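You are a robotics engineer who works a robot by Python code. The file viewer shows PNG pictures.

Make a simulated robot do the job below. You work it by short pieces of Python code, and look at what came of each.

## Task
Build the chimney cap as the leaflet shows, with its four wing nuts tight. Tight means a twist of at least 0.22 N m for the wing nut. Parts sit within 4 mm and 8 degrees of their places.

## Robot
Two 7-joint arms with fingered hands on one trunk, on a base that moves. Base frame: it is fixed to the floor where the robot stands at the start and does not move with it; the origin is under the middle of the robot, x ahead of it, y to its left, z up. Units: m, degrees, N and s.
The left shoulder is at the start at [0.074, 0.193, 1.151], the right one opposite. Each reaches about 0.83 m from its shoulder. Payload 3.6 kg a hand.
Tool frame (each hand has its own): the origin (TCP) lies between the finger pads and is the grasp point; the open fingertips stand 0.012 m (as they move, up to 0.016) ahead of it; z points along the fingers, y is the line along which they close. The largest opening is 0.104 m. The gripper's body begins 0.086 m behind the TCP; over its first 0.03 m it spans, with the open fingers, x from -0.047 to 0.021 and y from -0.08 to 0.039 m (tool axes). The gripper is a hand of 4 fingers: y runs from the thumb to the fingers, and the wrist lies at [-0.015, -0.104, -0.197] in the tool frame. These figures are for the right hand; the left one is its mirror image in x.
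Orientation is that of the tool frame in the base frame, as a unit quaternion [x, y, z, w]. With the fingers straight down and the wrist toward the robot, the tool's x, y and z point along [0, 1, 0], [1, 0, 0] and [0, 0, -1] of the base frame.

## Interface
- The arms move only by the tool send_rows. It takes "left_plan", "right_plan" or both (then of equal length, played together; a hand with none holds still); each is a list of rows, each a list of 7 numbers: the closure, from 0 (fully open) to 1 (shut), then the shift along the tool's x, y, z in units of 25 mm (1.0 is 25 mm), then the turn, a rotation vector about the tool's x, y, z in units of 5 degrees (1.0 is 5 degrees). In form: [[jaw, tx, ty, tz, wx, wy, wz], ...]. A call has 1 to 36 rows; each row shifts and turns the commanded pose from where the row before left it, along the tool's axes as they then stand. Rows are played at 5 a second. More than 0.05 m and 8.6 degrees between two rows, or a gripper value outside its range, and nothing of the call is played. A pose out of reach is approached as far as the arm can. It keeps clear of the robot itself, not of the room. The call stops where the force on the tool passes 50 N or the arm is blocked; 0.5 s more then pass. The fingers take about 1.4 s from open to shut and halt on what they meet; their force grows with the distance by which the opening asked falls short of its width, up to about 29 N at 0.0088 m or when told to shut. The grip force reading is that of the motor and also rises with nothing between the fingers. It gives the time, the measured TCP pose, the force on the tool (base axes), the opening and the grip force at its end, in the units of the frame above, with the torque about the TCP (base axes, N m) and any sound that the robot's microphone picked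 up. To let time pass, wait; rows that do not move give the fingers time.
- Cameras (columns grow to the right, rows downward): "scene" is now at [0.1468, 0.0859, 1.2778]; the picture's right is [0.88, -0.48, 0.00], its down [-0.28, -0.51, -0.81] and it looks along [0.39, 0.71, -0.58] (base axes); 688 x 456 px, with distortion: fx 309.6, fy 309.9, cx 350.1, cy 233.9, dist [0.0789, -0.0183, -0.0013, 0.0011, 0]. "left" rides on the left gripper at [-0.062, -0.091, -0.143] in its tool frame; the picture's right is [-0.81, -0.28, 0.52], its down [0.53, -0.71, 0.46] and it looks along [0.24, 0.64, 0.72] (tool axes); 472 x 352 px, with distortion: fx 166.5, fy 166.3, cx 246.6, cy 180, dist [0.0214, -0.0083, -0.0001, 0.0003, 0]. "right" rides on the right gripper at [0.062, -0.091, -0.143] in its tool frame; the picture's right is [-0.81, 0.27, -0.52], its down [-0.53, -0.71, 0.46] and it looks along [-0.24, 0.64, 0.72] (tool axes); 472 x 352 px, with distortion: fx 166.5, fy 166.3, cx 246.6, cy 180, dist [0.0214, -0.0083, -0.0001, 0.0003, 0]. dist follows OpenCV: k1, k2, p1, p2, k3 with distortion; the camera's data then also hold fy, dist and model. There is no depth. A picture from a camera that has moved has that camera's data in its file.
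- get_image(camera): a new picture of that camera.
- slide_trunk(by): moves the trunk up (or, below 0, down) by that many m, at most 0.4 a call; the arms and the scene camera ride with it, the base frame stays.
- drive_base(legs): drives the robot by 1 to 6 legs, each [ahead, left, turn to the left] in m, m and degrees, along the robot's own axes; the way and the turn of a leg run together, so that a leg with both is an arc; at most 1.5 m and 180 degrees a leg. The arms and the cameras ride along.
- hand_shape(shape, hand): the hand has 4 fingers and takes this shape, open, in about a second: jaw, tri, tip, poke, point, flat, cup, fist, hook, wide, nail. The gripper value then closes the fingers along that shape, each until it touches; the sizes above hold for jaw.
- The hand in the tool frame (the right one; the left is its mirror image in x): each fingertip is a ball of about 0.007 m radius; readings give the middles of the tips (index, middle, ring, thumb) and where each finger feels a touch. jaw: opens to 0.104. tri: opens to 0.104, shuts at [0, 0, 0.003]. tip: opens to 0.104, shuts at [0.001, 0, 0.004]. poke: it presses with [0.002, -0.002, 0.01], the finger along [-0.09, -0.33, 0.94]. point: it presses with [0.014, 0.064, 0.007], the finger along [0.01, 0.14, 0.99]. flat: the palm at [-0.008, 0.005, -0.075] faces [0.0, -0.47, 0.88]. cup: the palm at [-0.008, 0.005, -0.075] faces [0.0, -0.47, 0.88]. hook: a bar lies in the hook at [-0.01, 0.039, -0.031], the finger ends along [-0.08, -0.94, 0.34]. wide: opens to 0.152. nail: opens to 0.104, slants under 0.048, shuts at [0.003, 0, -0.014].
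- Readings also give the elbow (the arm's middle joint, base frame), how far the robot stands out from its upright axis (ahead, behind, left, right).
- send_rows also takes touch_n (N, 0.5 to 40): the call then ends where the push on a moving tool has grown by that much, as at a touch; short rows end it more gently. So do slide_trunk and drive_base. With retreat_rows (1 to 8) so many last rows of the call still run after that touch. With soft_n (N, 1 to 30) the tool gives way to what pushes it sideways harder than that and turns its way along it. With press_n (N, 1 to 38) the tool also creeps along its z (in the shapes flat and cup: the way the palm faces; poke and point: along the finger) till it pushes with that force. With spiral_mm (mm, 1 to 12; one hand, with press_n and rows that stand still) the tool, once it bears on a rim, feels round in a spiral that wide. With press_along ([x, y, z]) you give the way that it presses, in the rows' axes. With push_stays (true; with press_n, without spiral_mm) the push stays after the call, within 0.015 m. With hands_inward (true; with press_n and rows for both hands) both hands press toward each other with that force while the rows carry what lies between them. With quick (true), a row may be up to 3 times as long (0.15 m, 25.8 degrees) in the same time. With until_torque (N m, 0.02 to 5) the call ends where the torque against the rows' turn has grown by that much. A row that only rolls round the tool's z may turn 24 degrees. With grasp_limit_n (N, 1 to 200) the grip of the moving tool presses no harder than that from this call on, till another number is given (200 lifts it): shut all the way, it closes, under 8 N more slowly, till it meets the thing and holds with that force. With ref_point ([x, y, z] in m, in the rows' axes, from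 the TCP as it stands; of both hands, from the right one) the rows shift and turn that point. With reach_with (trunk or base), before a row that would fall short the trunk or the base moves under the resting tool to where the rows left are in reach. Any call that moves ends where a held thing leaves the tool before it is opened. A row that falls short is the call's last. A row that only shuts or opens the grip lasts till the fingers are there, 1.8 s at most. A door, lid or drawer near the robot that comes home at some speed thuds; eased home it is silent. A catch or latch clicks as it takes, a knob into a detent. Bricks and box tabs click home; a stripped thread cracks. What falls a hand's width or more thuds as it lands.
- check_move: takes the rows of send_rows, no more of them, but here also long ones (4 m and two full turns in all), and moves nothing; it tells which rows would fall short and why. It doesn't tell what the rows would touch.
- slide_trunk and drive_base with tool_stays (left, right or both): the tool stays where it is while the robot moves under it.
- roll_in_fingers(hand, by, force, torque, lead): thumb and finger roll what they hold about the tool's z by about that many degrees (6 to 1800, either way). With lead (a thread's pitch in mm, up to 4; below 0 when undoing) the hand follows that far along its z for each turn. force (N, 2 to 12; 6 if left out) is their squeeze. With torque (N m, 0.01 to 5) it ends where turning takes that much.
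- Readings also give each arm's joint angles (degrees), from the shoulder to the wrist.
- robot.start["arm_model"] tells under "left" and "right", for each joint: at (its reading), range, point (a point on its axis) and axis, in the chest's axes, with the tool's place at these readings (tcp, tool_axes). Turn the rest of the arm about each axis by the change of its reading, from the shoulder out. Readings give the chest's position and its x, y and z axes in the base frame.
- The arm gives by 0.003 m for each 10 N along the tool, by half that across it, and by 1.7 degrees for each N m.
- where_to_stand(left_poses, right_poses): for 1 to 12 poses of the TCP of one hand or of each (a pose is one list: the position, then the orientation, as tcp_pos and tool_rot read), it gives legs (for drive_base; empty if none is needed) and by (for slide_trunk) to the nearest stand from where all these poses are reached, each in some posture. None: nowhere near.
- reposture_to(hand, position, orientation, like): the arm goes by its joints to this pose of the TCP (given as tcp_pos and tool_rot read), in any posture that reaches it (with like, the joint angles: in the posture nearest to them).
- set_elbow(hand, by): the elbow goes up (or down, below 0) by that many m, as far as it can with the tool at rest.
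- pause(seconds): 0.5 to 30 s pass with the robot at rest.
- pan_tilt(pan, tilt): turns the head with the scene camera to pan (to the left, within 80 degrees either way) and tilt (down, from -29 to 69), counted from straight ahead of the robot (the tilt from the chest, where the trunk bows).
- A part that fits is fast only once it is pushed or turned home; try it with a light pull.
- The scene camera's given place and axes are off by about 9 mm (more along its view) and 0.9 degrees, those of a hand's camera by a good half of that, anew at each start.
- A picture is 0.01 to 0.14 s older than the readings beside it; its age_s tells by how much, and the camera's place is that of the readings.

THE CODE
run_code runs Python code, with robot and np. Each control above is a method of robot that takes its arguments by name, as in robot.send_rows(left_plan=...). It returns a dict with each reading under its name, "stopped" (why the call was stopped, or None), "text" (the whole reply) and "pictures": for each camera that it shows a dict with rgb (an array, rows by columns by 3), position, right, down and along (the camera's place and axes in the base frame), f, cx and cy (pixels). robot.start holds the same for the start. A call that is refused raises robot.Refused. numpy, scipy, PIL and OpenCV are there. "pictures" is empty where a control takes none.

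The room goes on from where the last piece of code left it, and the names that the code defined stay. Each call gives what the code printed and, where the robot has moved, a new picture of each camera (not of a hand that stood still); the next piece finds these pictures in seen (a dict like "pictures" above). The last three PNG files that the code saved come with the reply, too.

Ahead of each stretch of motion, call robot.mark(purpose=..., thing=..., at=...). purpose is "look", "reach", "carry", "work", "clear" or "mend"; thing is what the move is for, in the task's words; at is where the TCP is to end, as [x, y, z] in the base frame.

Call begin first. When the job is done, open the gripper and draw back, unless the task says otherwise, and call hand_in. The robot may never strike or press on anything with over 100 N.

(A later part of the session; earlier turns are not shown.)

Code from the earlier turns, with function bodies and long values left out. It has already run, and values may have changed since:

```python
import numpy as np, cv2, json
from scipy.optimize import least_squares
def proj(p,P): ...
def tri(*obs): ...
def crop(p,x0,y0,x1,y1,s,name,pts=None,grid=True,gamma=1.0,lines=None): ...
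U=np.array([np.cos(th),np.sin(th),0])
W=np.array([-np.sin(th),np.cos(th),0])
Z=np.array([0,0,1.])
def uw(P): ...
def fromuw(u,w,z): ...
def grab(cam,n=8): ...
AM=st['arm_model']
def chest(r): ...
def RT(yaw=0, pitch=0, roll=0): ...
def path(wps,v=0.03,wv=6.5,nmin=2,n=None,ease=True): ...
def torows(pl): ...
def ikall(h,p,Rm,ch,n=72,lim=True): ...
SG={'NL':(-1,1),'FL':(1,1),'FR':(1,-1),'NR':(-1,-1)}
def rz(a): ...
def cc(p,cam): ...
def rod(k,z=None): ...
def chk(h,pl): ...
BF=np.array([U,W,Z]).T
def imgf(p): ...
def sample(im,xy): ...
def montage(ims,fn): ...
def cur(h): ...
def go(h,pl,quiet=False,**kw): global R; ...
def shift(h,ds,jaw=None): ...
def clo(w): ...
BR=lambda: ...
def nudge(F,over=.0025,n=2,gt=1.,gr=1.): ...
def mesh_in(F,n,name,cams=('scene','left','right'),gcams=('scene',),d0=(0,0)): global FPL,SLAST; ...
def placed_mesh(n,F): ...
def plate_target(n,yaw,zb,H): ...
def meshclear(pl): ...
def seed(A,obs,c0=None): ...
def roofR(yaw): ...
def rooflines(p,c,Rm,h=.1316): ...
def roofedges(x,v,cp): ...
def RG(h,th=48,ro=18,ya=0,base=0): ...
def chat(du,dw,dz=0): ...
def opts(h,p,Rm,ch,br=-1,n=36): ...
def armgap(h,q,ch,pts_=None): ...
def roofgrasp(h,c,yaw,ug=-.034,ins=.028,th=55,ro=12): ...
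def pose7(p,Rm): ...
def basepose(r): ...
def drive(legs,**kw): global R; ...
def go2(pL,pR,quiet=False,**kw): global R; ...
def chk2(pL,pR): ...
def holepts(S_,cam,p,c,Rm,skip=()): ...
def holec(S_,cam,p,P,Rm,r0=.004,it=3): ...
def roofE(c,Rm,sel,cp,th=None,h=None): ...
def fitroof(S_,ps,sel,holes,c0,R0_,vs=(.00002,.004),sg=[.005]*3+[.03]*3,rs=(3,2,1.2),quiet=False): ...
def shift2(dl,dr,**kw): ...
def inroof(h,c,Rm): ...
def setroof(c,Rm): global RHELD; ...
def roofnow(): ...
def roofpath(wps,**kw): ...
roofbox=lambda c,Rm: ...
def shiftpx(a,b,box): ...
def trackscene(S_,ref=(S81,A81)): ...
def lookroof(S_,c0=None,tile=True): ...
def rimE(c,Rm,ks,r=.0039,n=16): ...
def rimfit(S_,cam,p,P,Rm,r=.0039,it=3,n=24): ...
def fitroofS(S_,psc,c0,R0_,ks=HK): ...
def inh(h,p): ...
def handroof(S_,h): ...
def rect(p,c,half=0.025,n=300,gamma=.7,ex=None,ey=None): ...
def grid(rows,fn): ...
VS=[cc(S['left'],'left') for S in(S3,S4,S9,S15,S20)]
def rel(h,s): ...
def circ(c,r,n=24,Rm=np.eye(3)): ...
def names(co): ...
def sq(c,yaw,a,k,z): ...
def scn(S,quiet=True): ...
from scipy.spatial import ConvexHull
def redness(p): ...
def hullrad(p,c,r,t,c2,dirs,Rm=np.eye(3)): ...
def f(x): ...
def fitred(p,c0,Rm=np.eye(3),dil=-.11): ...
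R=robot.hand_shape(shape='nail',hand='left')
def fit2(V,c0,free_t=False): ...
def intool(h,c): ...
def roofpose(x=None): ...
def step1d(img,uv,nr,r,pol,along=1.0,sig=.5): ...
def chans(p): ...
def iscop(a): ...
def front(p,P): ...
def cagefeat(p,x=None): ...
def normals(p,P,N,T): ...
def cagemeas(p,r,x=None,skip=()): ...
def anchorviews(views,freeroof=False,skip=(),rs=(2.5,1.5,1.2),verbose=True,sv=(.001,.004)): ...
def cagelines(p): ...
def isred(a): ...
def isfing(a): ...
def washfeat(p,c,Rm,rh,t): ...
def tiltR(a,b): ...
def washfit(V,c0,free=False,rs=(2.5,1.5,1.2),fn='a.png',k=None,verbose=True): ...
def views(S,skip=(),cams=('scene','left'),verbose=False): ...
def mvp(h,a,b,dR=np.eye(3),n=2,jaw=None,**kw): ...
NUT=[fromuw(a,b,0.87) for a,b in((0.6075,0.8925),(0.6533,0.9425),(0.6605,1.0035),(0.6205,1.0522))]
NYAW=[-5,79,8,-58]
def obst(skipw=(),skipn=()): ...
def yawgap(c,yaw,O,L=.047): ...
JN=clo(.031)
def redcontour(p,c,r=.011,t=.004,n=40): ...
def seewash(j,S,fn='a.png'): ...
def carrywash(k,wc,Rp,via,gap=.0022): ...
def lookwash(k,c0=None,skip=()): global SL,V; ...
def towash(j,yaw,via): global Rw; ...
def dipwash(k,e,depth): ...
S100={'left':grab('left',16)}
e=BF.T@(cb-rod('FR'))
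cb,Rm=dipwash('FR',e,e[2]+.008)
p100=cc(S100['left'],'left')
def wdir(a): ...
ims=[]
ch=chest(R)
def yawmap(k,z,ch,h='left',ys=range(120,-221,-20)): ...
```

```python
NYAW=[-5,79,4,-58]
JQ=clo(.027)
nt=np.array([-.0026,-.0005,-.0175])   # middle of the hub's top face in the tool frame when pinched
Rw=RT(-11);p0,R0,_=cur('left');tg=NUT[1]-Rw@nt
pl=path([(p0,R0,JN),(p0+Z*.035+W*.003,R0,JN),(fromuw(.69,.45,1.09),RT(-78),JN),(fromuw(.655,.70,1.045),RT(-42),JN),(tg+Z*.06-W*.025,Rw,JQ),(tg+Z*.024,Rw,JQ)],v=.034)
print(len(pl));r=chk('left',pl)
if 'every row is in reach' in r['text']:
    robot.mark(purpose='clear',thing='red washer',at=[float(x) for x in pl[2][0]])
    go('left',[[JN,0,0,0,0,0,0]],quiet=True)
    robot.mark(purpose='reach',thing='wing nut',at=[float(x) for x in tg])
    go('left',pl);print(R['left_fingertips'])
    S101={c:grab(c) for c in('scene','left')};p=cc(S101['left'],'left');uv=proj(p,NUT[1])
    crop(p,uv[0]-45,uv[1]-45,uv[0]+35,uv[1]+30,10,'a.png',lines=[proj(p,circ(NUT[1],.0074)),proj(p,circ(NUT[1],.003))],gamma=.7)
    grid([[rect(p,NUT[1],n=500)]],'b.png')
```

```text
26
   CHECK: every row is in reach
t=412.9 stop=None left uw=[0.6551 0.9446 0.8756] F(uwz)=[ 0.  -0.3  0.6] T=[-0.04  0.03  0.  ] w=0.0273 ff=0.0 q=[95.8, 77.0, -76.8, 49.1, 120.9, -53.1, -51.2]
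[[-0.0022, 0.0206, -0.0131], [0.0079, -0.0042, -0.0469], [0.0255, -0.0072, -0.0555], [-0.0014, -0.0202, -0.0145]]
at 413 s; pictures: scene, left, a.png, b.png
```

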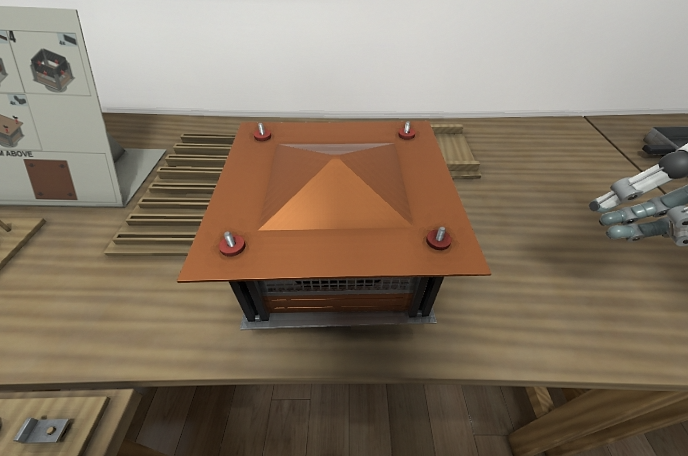

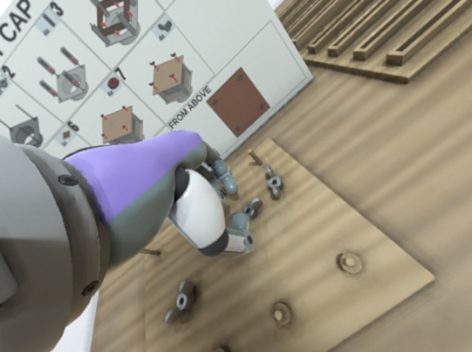

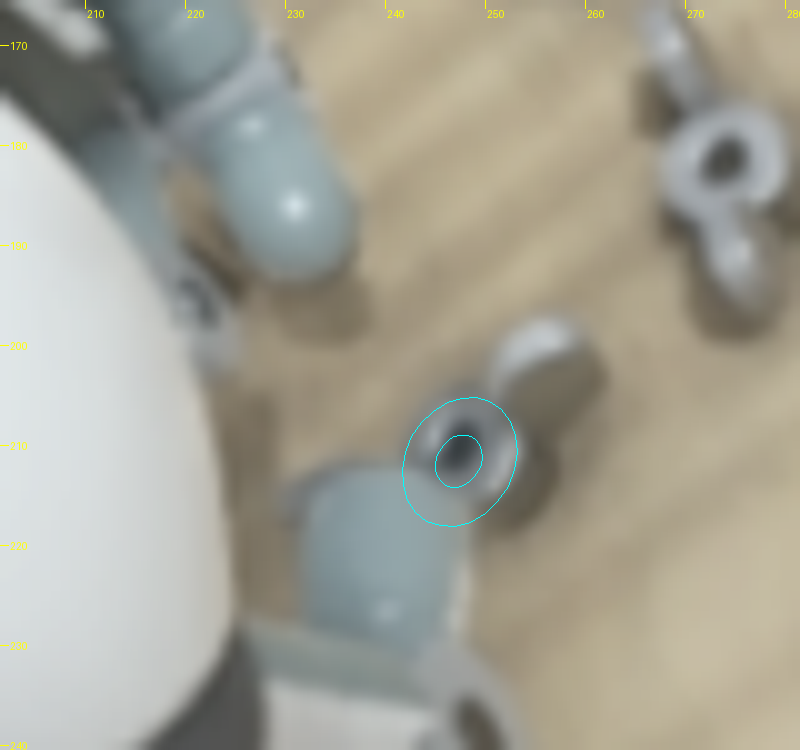

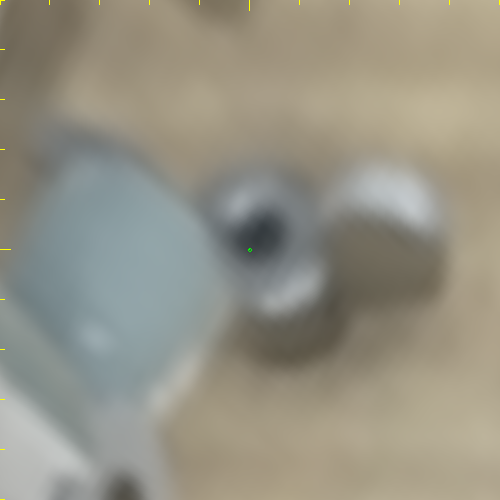

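```python
def holecen(p,c0,rr=.0045,it=3):
    c=c0.copy();g=np.linspace(-rr,rr,31);A,B=np.meshgrid(g,g);m=np.hypot(A,B)<=rr
    for i in range(it):
        P=c+A[m][:,None]*U+B[m][:,None]*W;v=sample(imgf(p),proj(p,P)).mean(1)
        w_=np.clip((np.percentile(v,75)+v.min())/2-v,0,None);c=(P*w_[:,None]).sum(0)/w_.sum()
    return c
cN=holecen(p,NUT[1]);print(uw(cN),intool('left',cN))
tg=cN-Rw@np.array([-.0033,-.001,-.0165])
go('left',path([cur('left'),(tg+Z*.001,Rw,JQ)],n=4))
go('left',shift('left',[(0,0,-.0012)]*4),touch_n=1.2);print(R['left_fingertips'])
def seenut(c0,fn='a.png'):
    p=cc(grab('left'),'left');c=holecen(p,c0);print('nut',uw(c),'in tool',intool('left',c));uv=proj(p,c)
    crop(p,uv[0]-40,uv[1]-35,uv[0]+35,uv[1]+35,11,fn,lines=[proj(p,circ(c,.0074)),proj(p,circ(c,.003))],gamma=.7);return c
cN=seenut(cN)
```

```text
[0.6545 0.9415 0.87  ] [-3.1 -0.1  5.6]
t=413.9 stop=None left uw=[0.6573 0.945  0.8541] F(uwz)=[-0.5  0.1  0.2] T=[0.02 0.02 0.04] w=0.0273 ff=0.1 q=[94.0, 76.0, -76.5, 47.8, 122.8, -51.6, -53.1]
t=415.2 stop=stopped in row 4 (left hand): the force on the tool changed by as much as was asked; the commanded pose now lies on the row's line, as far along as the tool got left uw=[0.6565 0.9461 0.8524] F(uwz)=[-0.5 -0.3  0.6] T=[-0.03  0.01  0.  ] w=0.0271 ff=0.0 q=[93.5, 76.0, -76.3, 47.7, 123.1, -51.4, -53.4]
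    left_touch: [[-0.0062, 0.0177, -0.0057], -, -, -]
[[-0.0025, 0.021, -0.0142], [0.0079, -0.0042, -0.0469], [0.0255, -0.0072, -0.0555], [-0.0014, -0.0202, -0.0145]]
nut [0.6544 0.9438 0.87  ] in tool [ -2.7  -1.6 -17.6]
at 415 s; pictures: scene, left, a.png
```

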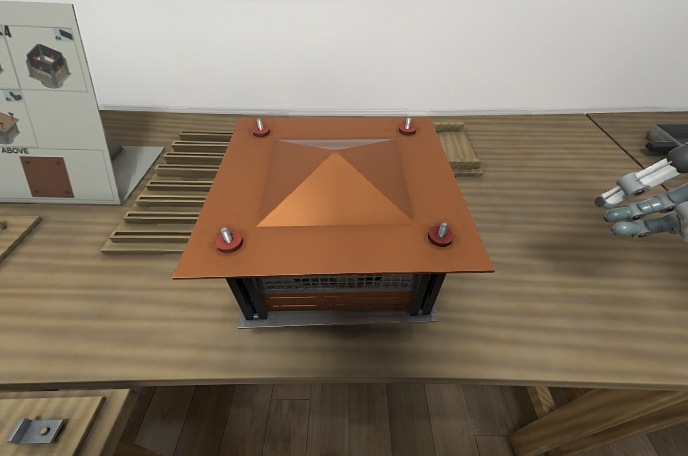

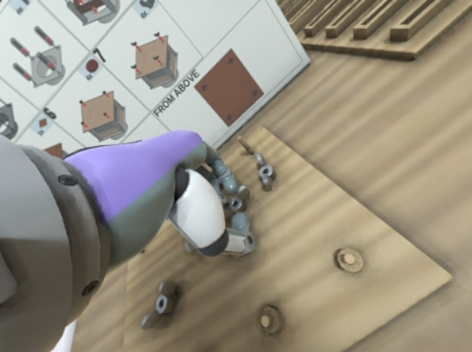

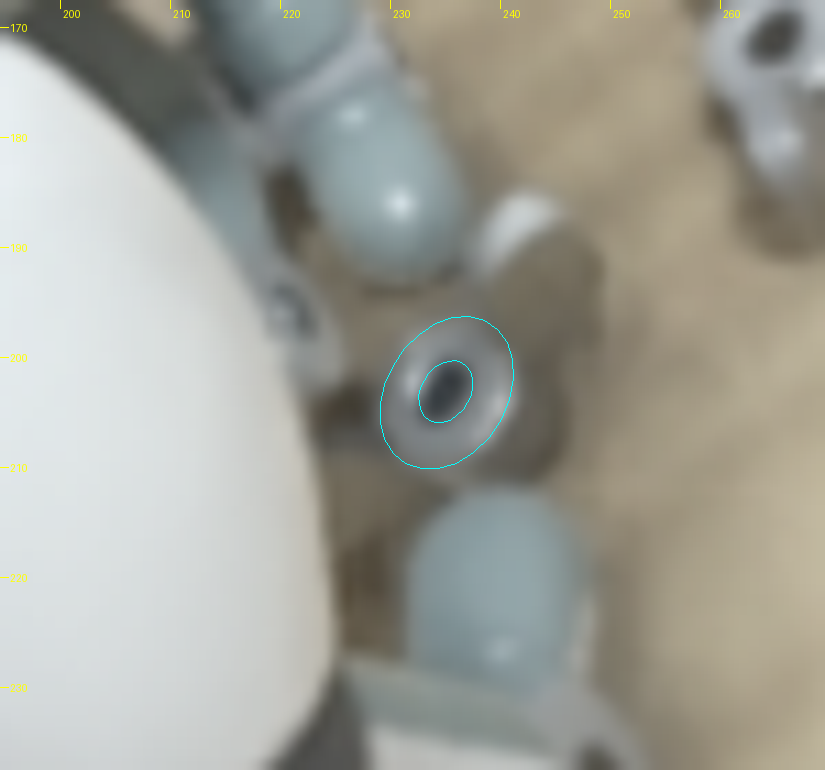

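```python
go('left',[[JQ,0,-0.02,-0.02,0,0,0]]+[[1,0,0,0,0,0,0]]*4,grasp_limit_n=7)
print(R['left_fingertips']);cN=seenut(cN)
```

```text
t=417.4 stop=None left uw=[0.6555 0.9449 0.8521] F(uwz)=[ 0.5 -0.3 -0.6] T=[-0.    0.02  0.  ] w=0.0083 ff=7.4 q=[93.7, 76.1, -76.3, 47.8, 122.8, -51.5, -53.2]
    left_mean force: [-0.12, -0.18, 0.35]
    left_touch: [[-0.0018, 0.0049, -0.0115], -, -, [-0.0032, -0.0087, -0.0142]]
[[-0.0033, 0.0108, -0.0132], [0.0085, -0.0043, -0.0542], [0.0242, -0.0072, -0.0627], [-0.0034, -0.0143, -0.0146]]
nut [0.6561 0.9424 0.87  ] in tool [ -2.3   1.  -17.9]
at 417 s; pictures: scene, left, a.png
```

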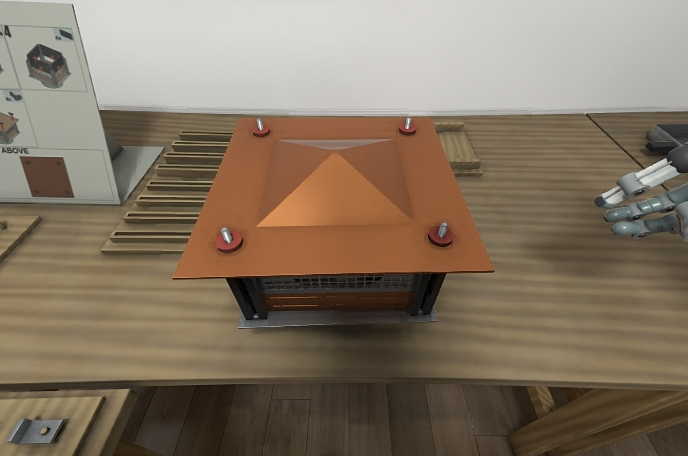

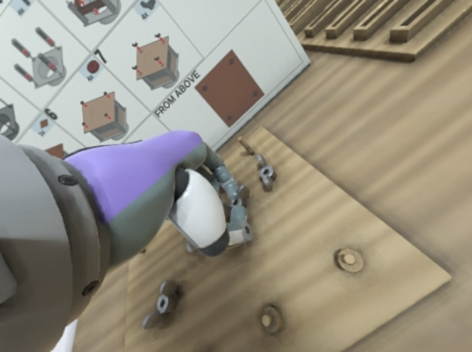

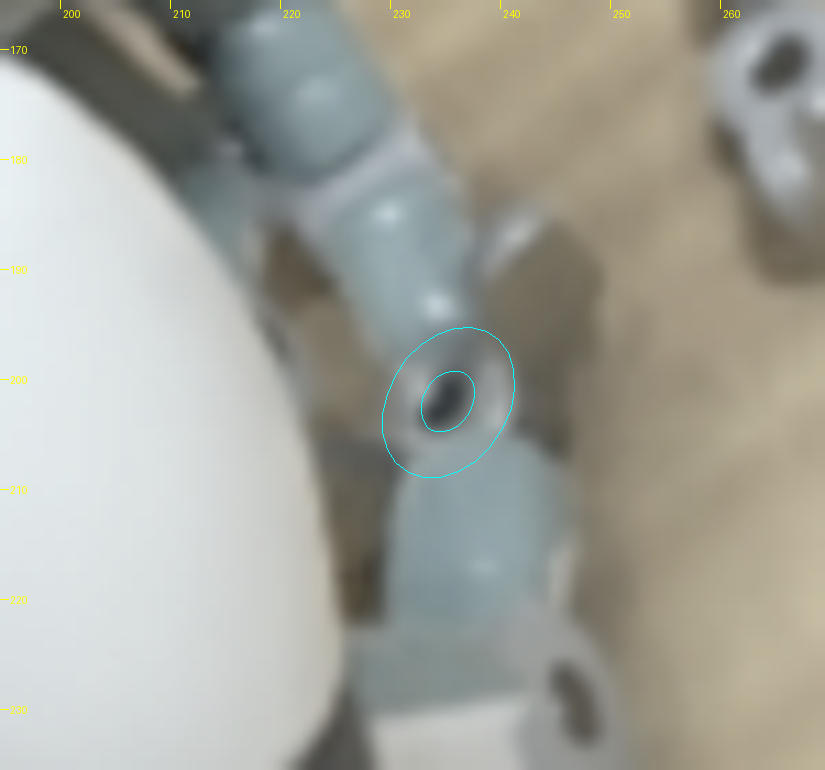

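```python
robot.mark(purpose='carry',thing='wing nut',at=[float(x) for x in rod('NL',1.047)])
go('left',shift('left',[(0,0,.003),(0,0,.007),(0,0,.012)]));print(R['left_fingertips'])
def carrynut(k,nb,Rp,via,gap=.003):
    tg=rod(k)+Z*gap-Rp@nb;p0,R0,_=cur('left')
    pl=path([(p0,R0,1)]+via+[(tg+W*.012+Z*.014,Rp,1),(tg,Rp,1)],v=.03)
    rows=torows(pl[:-1])+torows(path([pl[-2],pl[-1]],n=2));r=robot.check_move(left_plan=rows);print(len(rows),r['text'].split('\n')[0][:300])
    if 'every row is in reach' not in r['text']: return False
    go('left',rows);print(R['left_fingertips']);return True
nb=np.array([-.003,-.0008,-.007])
if R['stopped'] is None and R['left_width']>.006:
    if carrynut('NL',nb,RT(-50),[(fromuw(.645,.90,.94),RT(-15),1),(fromuw(.57,.66,1.05),RT(-38),1)]):
        SL={c:grab(c) for c in('scene','left')};V=views(SL,verbose=True);pT,Rt,_=cur('left');c=pT+Rt@nb+Z*.0105
        ims=[]
        for q in V.values():
            uv=proj(q,c);ims.append(crop(q,uv[0]-32,uv[1]-27,uv[0]+32,uv[1]+33,11,'a.png',gamma=.8,lines=[proj(q,circ(c,.0074)),proj(q,circ(c,.003)),proj(q,circ(c-Z*.0105,.0074)),proj(q,circ(rod('NL'),.003))]))
        montage(ims,'a.png')
```

```text
t=418.4 stop=None left uw=[0.6559 0.9431 0.8753] F(uwz)=[ 0.2 -0.5  0.4] T=[ 0.02 -0.03  0.  ] w=0.0082 ff=6.5 q=[96.2, 77.7, -75.6, 50.4, 119.5, -53.5, -50.0]
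    left_touch: [[-0.0021, 0.0049, -0.0119], -, -, [-0.0032, -0.0079, -0.0144]]
[[-0.0033, 0.0108, -0.0132], [0.0078, -0.0011, -0.0595], [0.0264, -0.0054, -0.0657], [-0.0034, -0.0143, -0.0146]]
22 every row is in reach
t=423.2 stop=None left uw=[0.5227 0.4463 1.0527] F(uwz)=[-1.1 -0.7  0.7] T=[-0.02  0.02 -0.02] w=0.0081 ff=6.8 q=[119.2, 66.3, -64.1, 139.6, 93.5, -73.0, 27.1]
    left_touch: [[-0.0021, 0.0043, -0.0105], -, -, [-0.0029, -0.0075, -0.0131]]
[[-0.0033, 0.0108, -0.0132], [0.0078, -0.0011, -0.0595], [0.0264, -0.0054, -0.0657], [-0.0034, -0.0143, -0.0146]]
   scene rms 0.15 e0v:0.03(30) e1:-0.10(7) e2:-0.01(28) e3:-0.02(30) rFL:0.02(7) rFR:0.01(7) rNR:-0.08(4) tNR:0.02(3) | dv [-0.6  0.3  0.1] [-0.08  0.11  0.11] dil [-0.1  -0.01  0.46]
   left rms 0.16 e0v:-0.10(18) e1:0.00(4) e2:-0.24(3) e3:0.01(28) rFR:0.29(1) rNR:0.04(7) tNR:-0.01(3) | dv [-0.5 -0.2 -0.9] [-0.1   0.01 -0.04] dil [0.11 0.23 0.11]
at 423 s; pictures: scene, left, a.png
```

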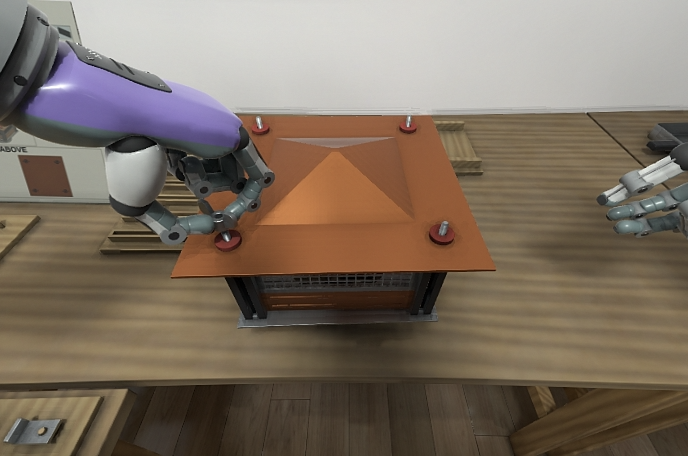

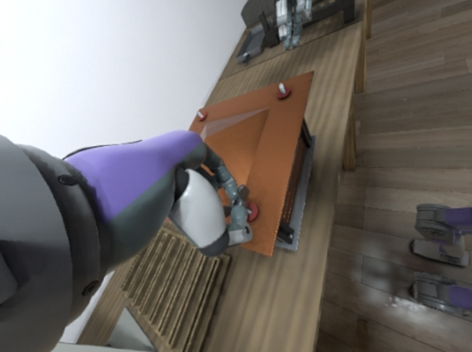

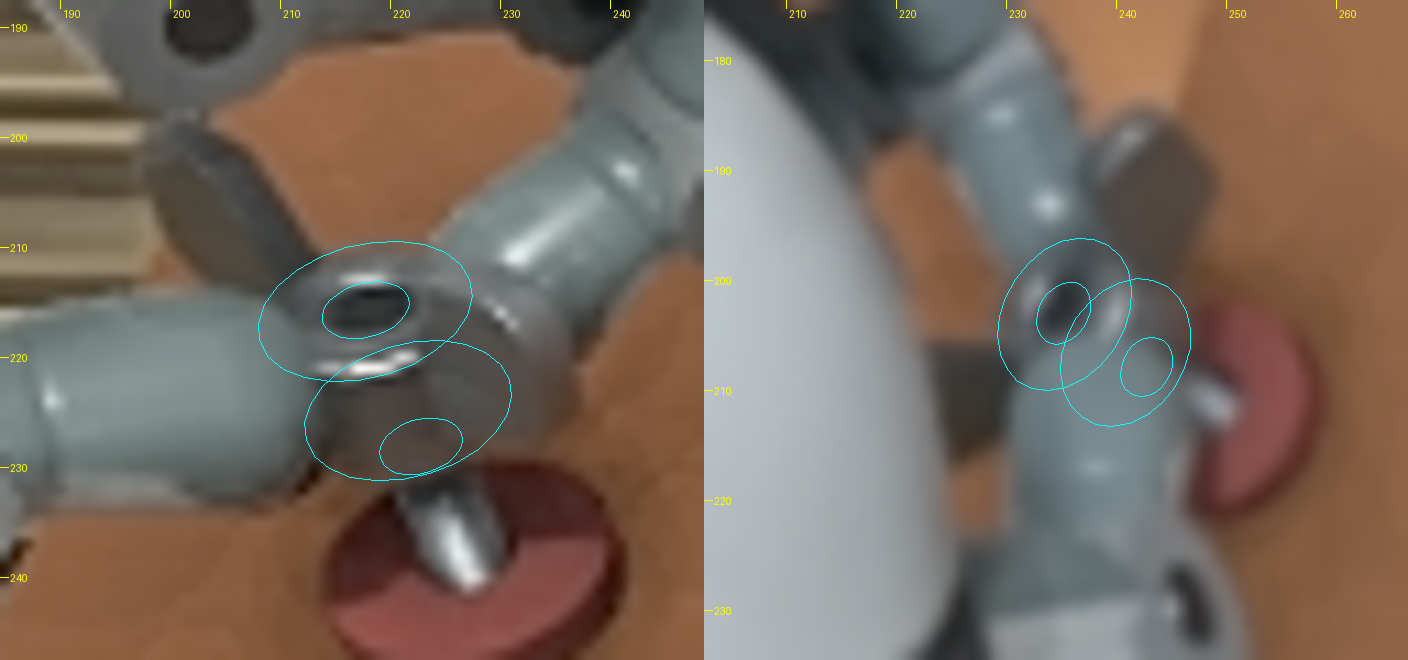

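```python
NH=.0105
WP=np.array([(7,1),(12,3.2),(17.5,7.2),(19.3,10),(19.6,14),(18.6,17.2),(16,19),(12.5,18.8),(9.5,16.8),(7.5,13),(6.5,10.5)])*1e-3
def nutlines(q,cb,a,Rm=np.eye(3)):
    d=Rm@wdir(a);z=Rm[:,2];n=np.cross(z,d);L=[proj(q,circ(cb+z*NH,.0071,30,Rm)),proj(q,circ(cb+z*NH,.003,20,Rm)),proj(q,circ(cb,.0077,30,Rm))]
    for s in(1,-1):
        for t in(1,-1): L.append(proj(q,cb+np.outer(WP[:,0]*s,d)+np.outer(WP[:,1],z)+n*t*.0018))
    return L
def nutpos(V,c0):
    c=c0
    for it in range(2):
        obs=[(q,proj(q,holecen(q,c))) for q in V.values()];c,res=tri(*obs)
    return c,res
def looknut(k,a,c0=None,new=True,skip=(),Rm=np.eye(3),fn='a.png'):
    global SL,V
    if new: SL={c:grab(c) for c in('scene','left')};V=views(SL,skip=skip)
    pT,Rt,_=cur('left');c,res=nutpos(V,pT+Rt@nb+Z*NH if c0 is None else c0);cb=c-Rm[:,2]*NH
    print('nut underside - rod tip',(BF.T@(cb-rod(k))*1e3).round(2),res,'in tool',intool('left',cb));ims=[]
    for q in V.values():
        uv=proj(q,c);ims.append(crop(q,uv[0]-30,uv[1]-25,uv[0]+30,uv[1]+30,12,fn,gamma=.7,lines=nutlines(q,cb,a,Rm)+[proj(q,[rod(k,1.042),rod(k)])]))
    montage(ims,fn);return cb
cb=looknut('NL',40,new=False)
ims=[]
for q,j in((p100,1),(p100,2),(p100,3),(VS[1],0),(VS[2],0),(VS[4],3)):
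    c=holecen(q,NUT[j]) if not(q is p100 and j==1) else NUT[1]+U*.001;uv=proj(q,c);ims.append(crop(q,uv[0]-40,uv[1]-40,uv[0]+40,uv[1]+40,6,'b.png',gamma=.7,lines=nutlines(q,c-Z*NH,NYAW[j])))
grid([ims[:3],ims[3:]],'b.png')
```

```text
nut underside - rod tip [-0.25 -0.93  4.53] [array([ 0., -0.]), array([0., 0.])] in tool [-3.3 -1.1 -6.6]
at 423 s; pictures: a.png, b.png
```

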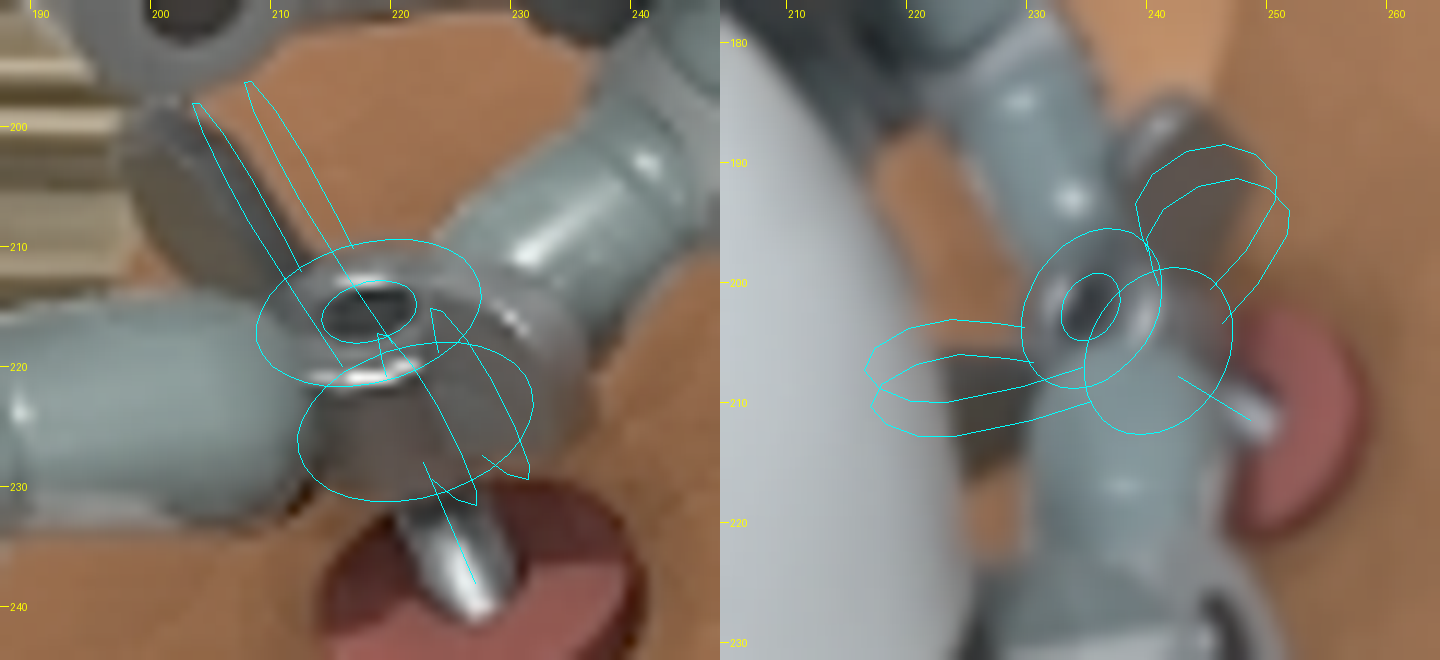

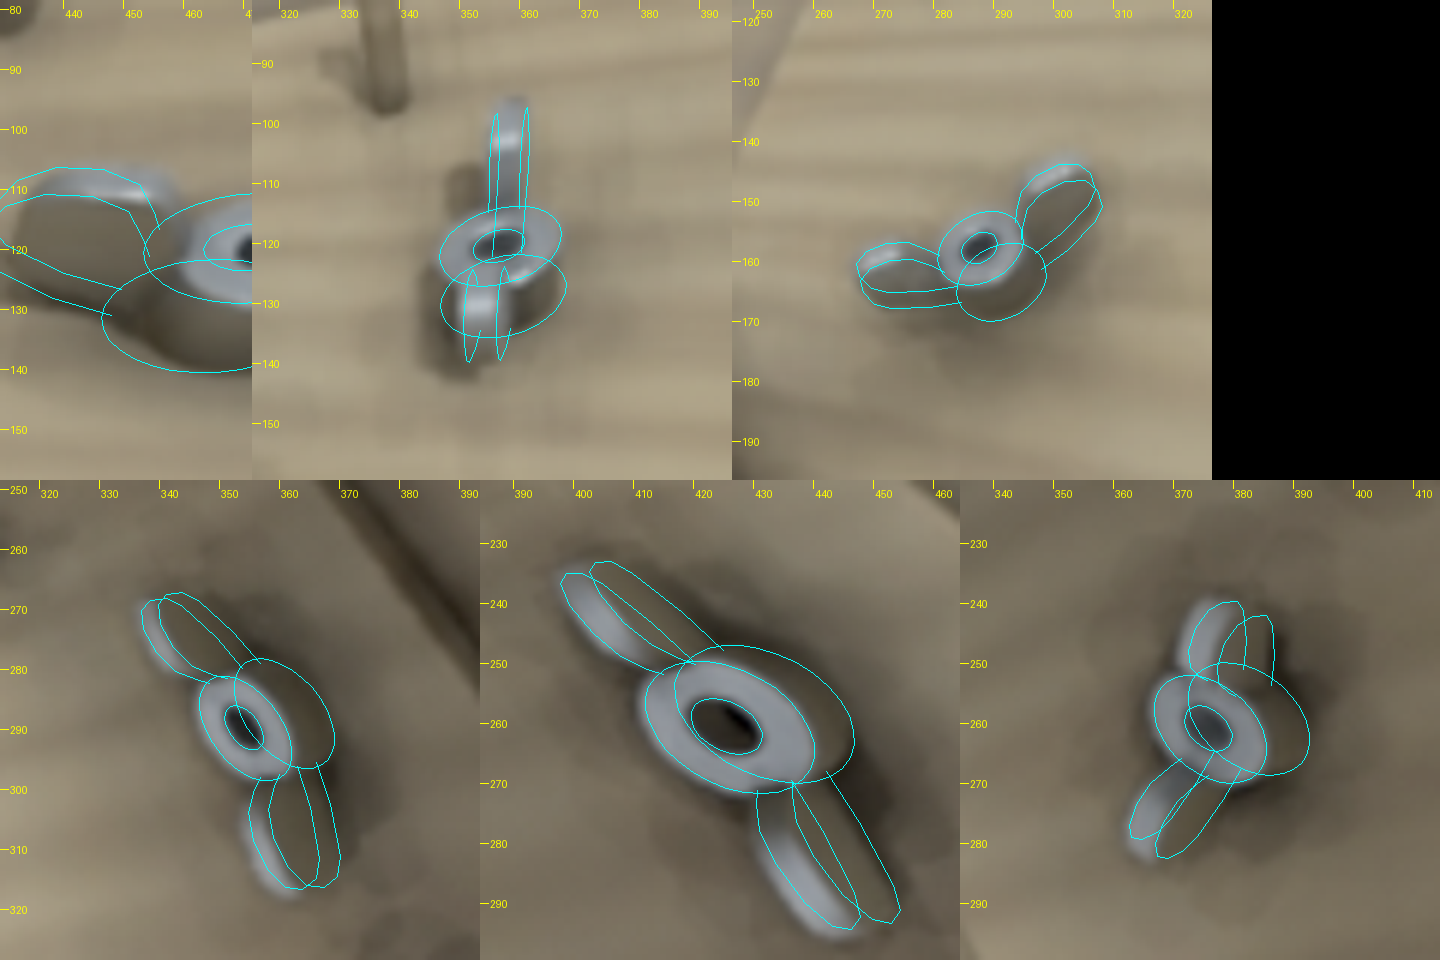

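```python
WP=np.array([(7,1),(12,3.2),(17.5,7.2),(19.5,10),(19.9,14),(18.9,17.4),(16,19.3),(12.5,19.1),(9.5,17),(7.5,13),(6.5,10.5)])*1e-3
def nutparts(cb,a,Rm):
    d=Rm@wdir(a);z=Rm[:,2];n=np.cross(z,d);o=[np.vstack([circ(cb+z*NH,.0071,24,Rm)[:-1],circ(cb,.0077,24,Rm)[:-1]])]
    for s in(1,-1): o.append(np.vstack([cb+np.outer(WP[:,0]*s,d)+np.outer(WP[:,1],z)+n*t*.0019 for t in(1,-1)]))
    return o
def hulls(q,parts): return [ConvexHull(proj(q,P)) for P in parts]
def sdist(H,m): return (m@H.equations[:,:2].T+H.equations[:,2]).max(1)
def nutfit(V,cb0,a0,rs=(4,2.5,1.5),fn='a.png',k=None,lock=None,hole=True,verbose=True,sig=(2,2,2,15,5,5)):
    X=np.zeros(7);sc=np.r_[sig,.25];ks=list(V)
    def st(X): return cb0+BF@X[:3]*1e-3,a0+X[3],tiltR(X[4],X[5])
    for r in rs:
        M={};cb,a,Rm=st(X)
        for n in ks:
            q=V[n];Hs=hulls(q,nutparts(cb,a,Rm));A=imgf(q);o=[]
            for j,H in enumerate(Hs):
                v=H.points[H.vertices];v=np.vstack([v,v[:1]]);s=np.r_[0,np.cumsum(np.linalg.norm(np.diff(v,axis=0),axis=1))];t=np.arange(0,s[-1],1.5)
                uv=np.c_[np.interp(t,s,v[:,0]),np.interp(t,s,v[:,1])];nr=H.equations[(uv@H.equations[:,:2].T+H.equations[:,2]).argmax(1),:2]
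                keep=np.all([sdist(H2,uv)>.8 for j2,H2 in enumerate(Hs) if j2!=j],0)
                uv,nr=uv[keep],nr[keep]
                if len(uv)==0: o.append(np.zeros((0,2)));continue
                off,g=step1d(chans(q)['rg'],uv,nr,r,1,.7,.6);m=uv+nr*off[:,None];ins=sample(A,m-nr*1.8);out=sample(A,m+nr*2.2)
                ok=(g>5)&(iscop(out)|isred(out))&(ins[:,0]-ins[:,1]<.5*(out[:,0]-out[:,1]))&(ins[:,0]>ins[:,1]-4)
                o.append(m[ok])
            M[n]=(o,proj(q,holecen(q,cb+Rm[:,2]*NH)))
        def f(y,rep=False):
            X=y*sc;cb,a,Rm=st(X);res=[y];parts=nutparts(cb,a,Rm)
            for n in ks:
                Hs=hulls(V[n],parts);es=[sdist(H,m)-X[6] for H,m in zip(Hs,M[n][0])];res+=[e/.6 for e in es];eh=proj(V[n],cb+Rm[:,2]*NH)-M[n][1]
                if hole is True or (hole and n in hole): res.append(eh/.17)
                if rep: print('  ',n,[f"{e.mean():.2f}±{e.std():.2f}({len(e)})" if len(e) else '-' for e in es],'hole',eh.round(2))
            return np.concatenate(res)
        s=least_squares(f,X/sc,loss='soft_l1',max_nfev=25,diff_step=None);X=s.x*sc
    if verbose: f(s.x,True)
    cb,a,Rm=st(X);sd=np.sqrt(np.diag(np.linalg.inv(s.jac.T@s.jac)))*sc;ims=[]
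    print('   wings at',round(a,1),'tilt',X[4:6].round(1),'sd',sd[:6].round(2),'underside - rod tip',(BF.T@(cb-rod(k))*1e3).round(2) if k else '')
    for n in ks:
        q=V[n];uv=proj(q,cb+Z*NH);ims.append(crop(q,uv[0]-30,uv[1]-25,uv[0]+30,uv[1]+30,12,fn,gamma=.7,lines=nutlines(q,cb,a,Rm)+([proj(q,[rod(k,1.042),rod(k)])] if k else []),pts=np.vstack(M[n][0]+[M[n][1]])))
    montage(ims,fn);return cb,a,Rm
cb,aN,RmN=nutfit(V,cb,54,k='NL');print(intool('left',cb))
```

```text
scene ['0.05±0.21(9)', '0.05±0.22(12)', '-0.05±0.47(8)'] hole [-0.01 -0.45]
   left ['0.25±0.34(7)', '-0.08±0.43(7)', '-0.21±0.32(16)'] hole [-0.31 -0.05]
   wings at 59.6 tilt [0.3 3.1] sd [0.32 0.33 0.23 0.86 1.64 1.34] underside - rod tip [-0.53 -0.83  4.71]
[-3.4 -1.3 -6.7]
at 423 s; pictures: a.png
```

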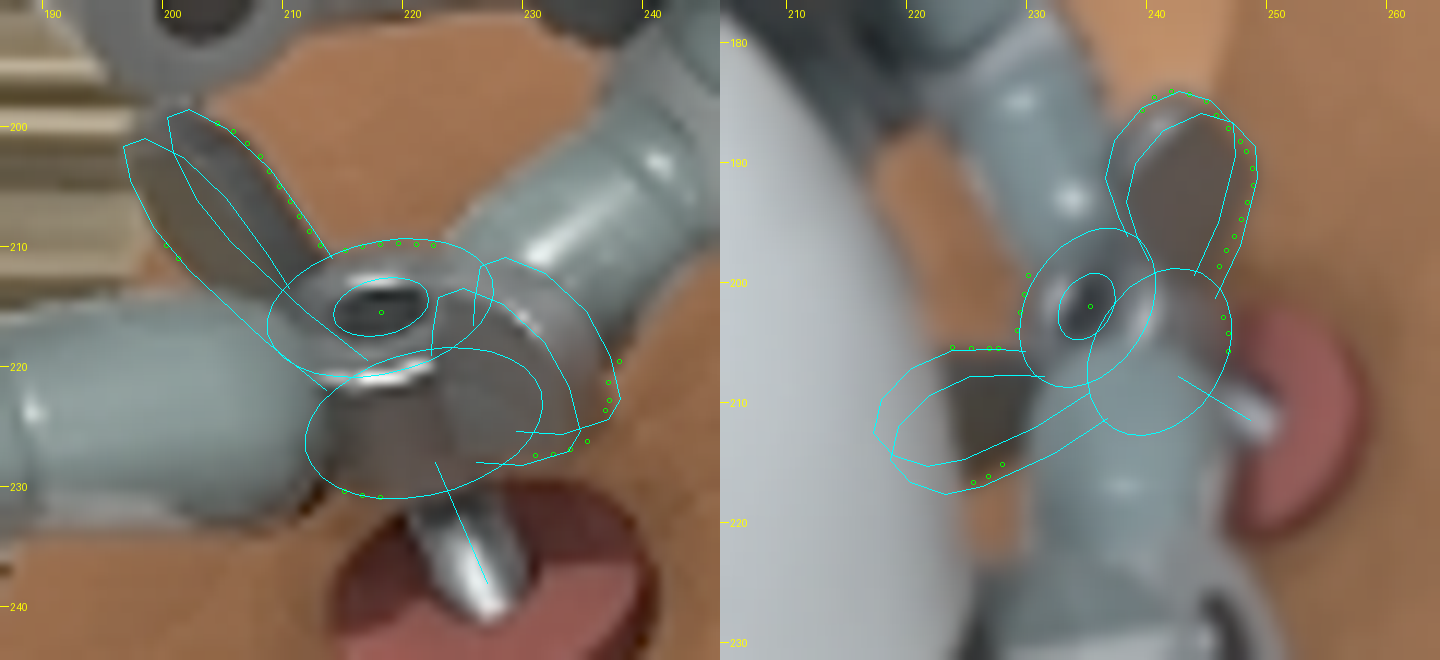

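```python
def measnut(k,cb0,a0,skip=(),**kw):
    global SL,V
    SL={c:grab(c) for c in('scene','left')};V=views(SL,skip=skip);o=nutfit(V,cb0,a0,k=k,**kw);print('   in tool',intool('left',o[0]));return o
mvp('left',cb,rod('NL')+Z*.001,tiltR(0,-1.5),n=2)
cb,aN,RmN=measnut('NL',rod('NL')+Z*.001,aN)
```

```text
t=423.9 stop=None left uw=[0.5237 0.4494 1.0475] F(uwz)=[-1.5 -0.2  0.3] T=[-0.03  0.01  0.  ] w=0.0081 ff=7.4 q=[118.4, 66.9, -64.3, 140.6, 91.5, -72.0, 27.1]
    left_touch: [[-0.0019, 0.0051, -0.0115], -, -, [-0.0031, -0.0082, -0.0126]]
   scene ['-0.18±0.09(6)', '0.09±0.18(14)', '-0.35±0.20(2)'] hole [-0.02 -0.66]
   left ['0.34±0.51(7)', '-0.10±0.56(8)', '-0.14±0.32(15)'] hole [-0.18 -0.14]
   wings at 59.3 tilt [-0.   2.4] sd [0.36 0.34 0.27 0.81 1.7  1.47] underside - rod tip [ 0.28 -0.28  1.06]
   in tool [-5.1  0.6 -8.4]
at 424 s; pictures: scene, left, a.png
```

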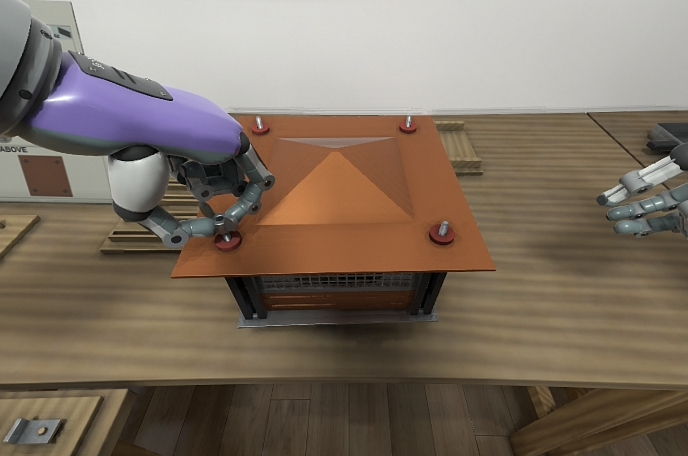

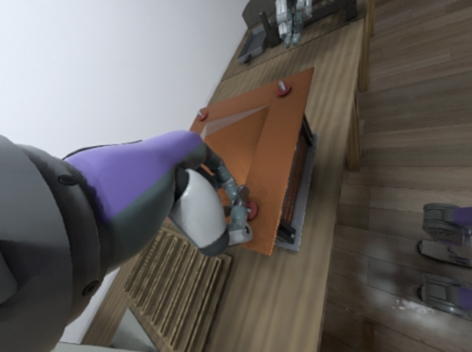

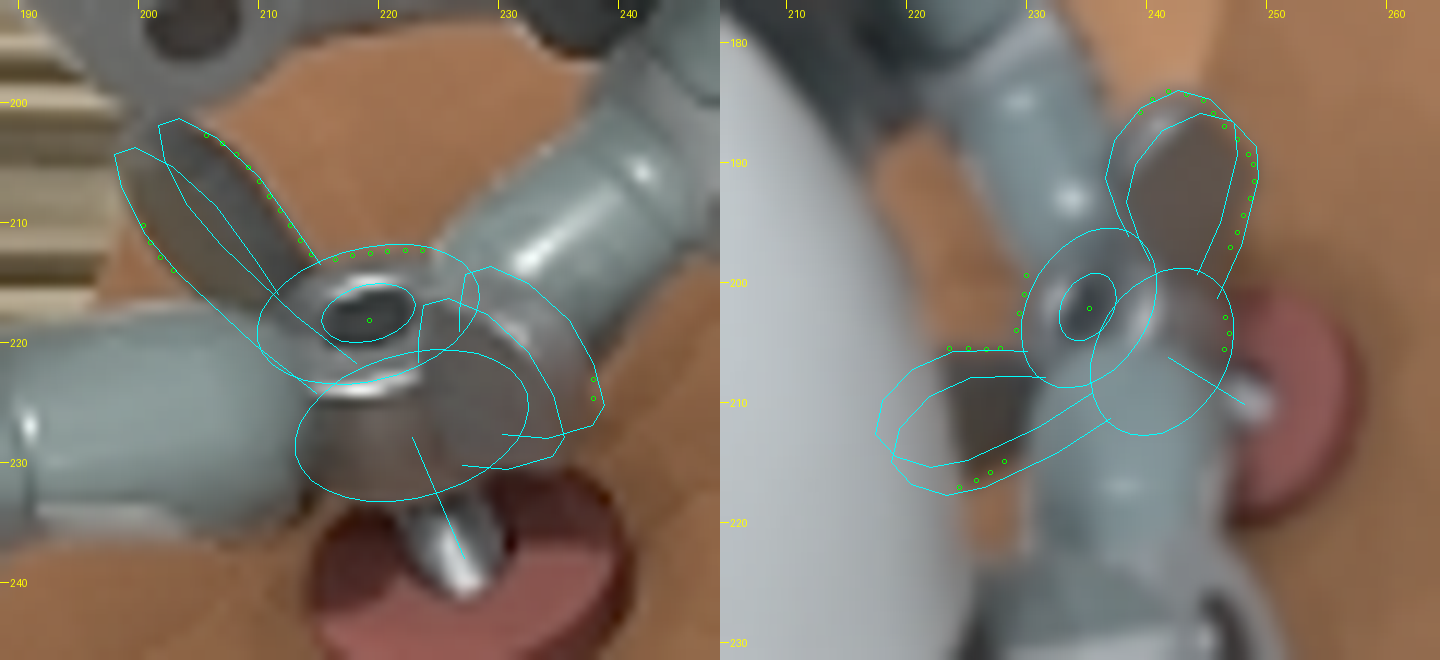

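```python
robot.mark(purpose='work',thing='wing nut',at=[float(x) for x in cur('left')[0]-Z*.002])
go('left',shift('left',[(-.0001,.0001,-.001)])+[[1,0,0,0,0,0,0]]*6,press_n=2.5);print(R['left_fingertips'])
cb,aN,RmN=measnut('NL',rod('NL')-Z*.001,aN)
```

```text
t=425.7 stop=None left uw=[0.5232 0.4478 1.0399] F(uwz)=[ 0.4 -0.6  0. ] T=[0.   0.01 0.01] w=0.0081 ff=7.0 q=[117.3, 67.4, -64.8, 141.3, 90.2, -71.1, 27.1]
    left_mean force: [0.06, -0.14, -0.03]
    left_touch: [[-0.0026, 0.0055, -0.0115], -, -, [-0.0012, -0.008, -0.0128]]
[[-0.0025, 0.0103, -0.0136], [0.0078, -0.0011, -0.0595], [0.0264, -0.0054, -0.0657], [-0.0034, -0.0143, -0.0146]]
   scene ['0.50±0.00(1)', '0.29±0.74(13)', '-0.48±0.00(1)'] hole [0.08 1.64]
   left ['-0.06±0.39(8)', '-0.69±1.30(5)', '-0.04±0.34(13)'] hole [-1.82  0.44]
   wings at 45.1 tilt [-3.3 12.8] sd [0.5  0.5  0.39 0.83 2.36 1.71] underside - rod tip [-7.18  1.38  1.88]
   in tool [ -8.2  -6.2 -16.9]
at 426 s; pictures: scene, left, a.png
```

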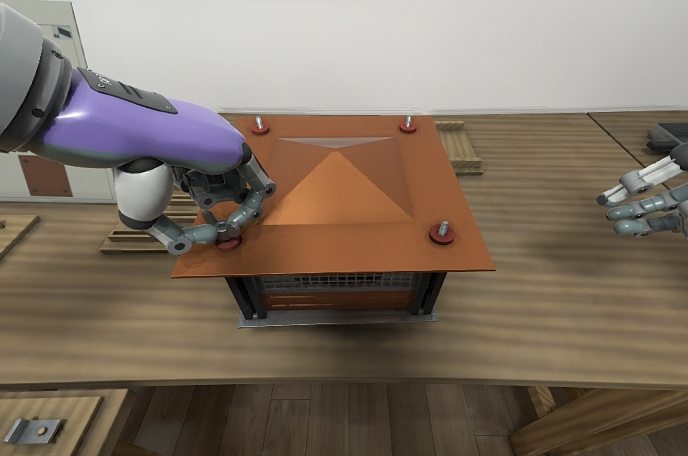

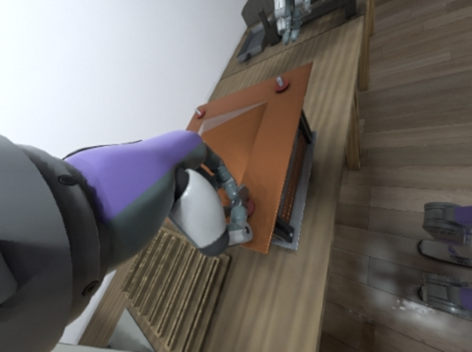

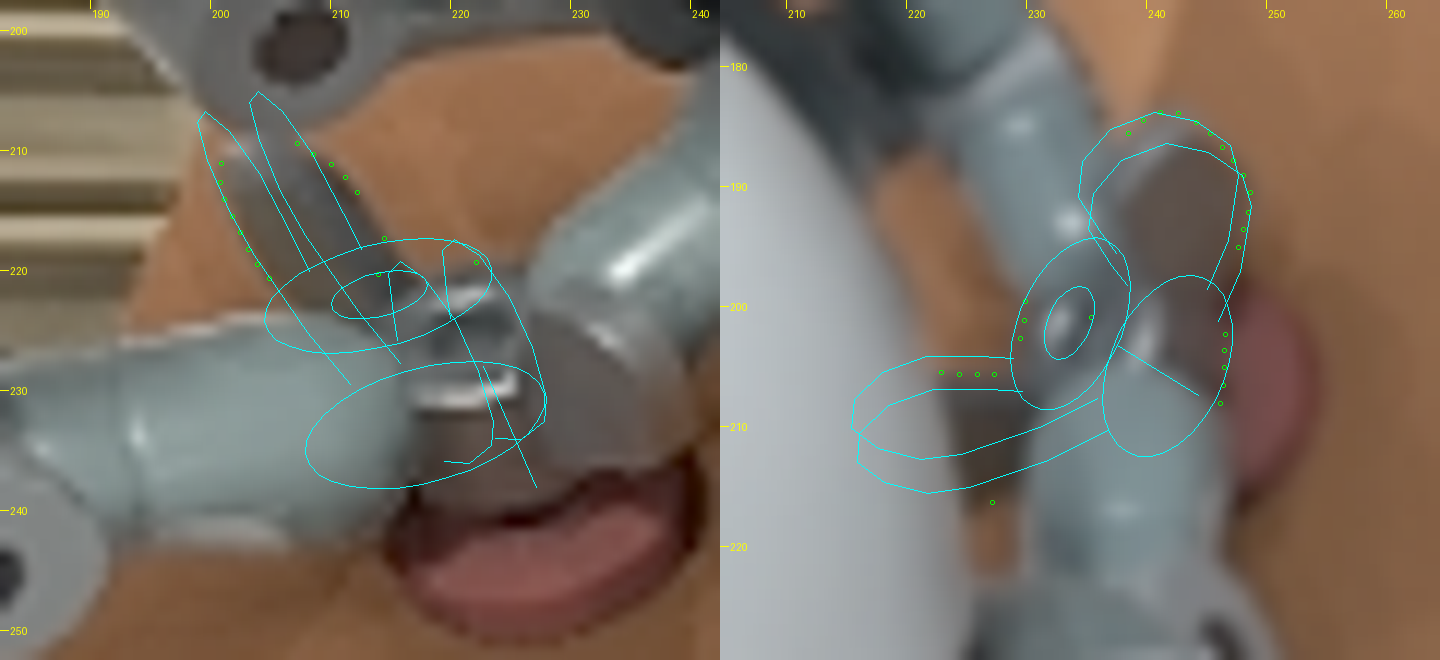

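```python
go('left',[[1,0,0,0,0,0,0]]*6,press_n=2.5);print(R['left_fingertips'])
nb=np.array([-.0036,-.0005,-.0072])
pT,Rt,_=cur('left');z=(pT+Rt@nb)[2];print(z-1.0548)
cb,aN,RmN=measnut('NL',rod('NL',z),59,rs=(2.5,1.5),hole=False,sig=(.5,.5,2,10,2,2))
```

```text
t=427.1 stop=None left uw=[0.5249 0.448  1.0396] F(uwz)=[ 0.3 -0.9  2.3] T=[-0.03  0.01  0.01] w=0.0081 ff=7.3 q=[117.1, 67.4, -64.9, 141.3, 89.9, -71.0, 27.2]
    left_mean force: [0.76, -0.42, 1.33]
    left_touch: [[-0.0014, 0.0049, -0.0099], -, -, [-0.0021, -0.0081, -0.0151]]
[[-0.0025, 0.0103, -0.0136], [0.0078, -0.0011, -0.0595], [0.0264, -0.0054, -0.0657], [-0.0034, -0.0143, -0.0146]]
-0.008077696168008242
   scene ['-0.55±0.05(6)', '-0.03±0.17(20)', '-'] hole [ 0.73 -0.42]
   left ['0.35±0.69(10)', '0.07±0.23(6)', '0.00±0.25(13)'] hole [ 0.17 -0.35]
   wings at 60.8 tilt [-0.   1.2] sd [0.39 0.26 0.4  1.18 1.36 1.19] underside - rod tip [-0.02  0.01 -7.23]
   in tool [-5.2 -1.6 -8. ]
at 427 s; pictures: scene, a.png
```

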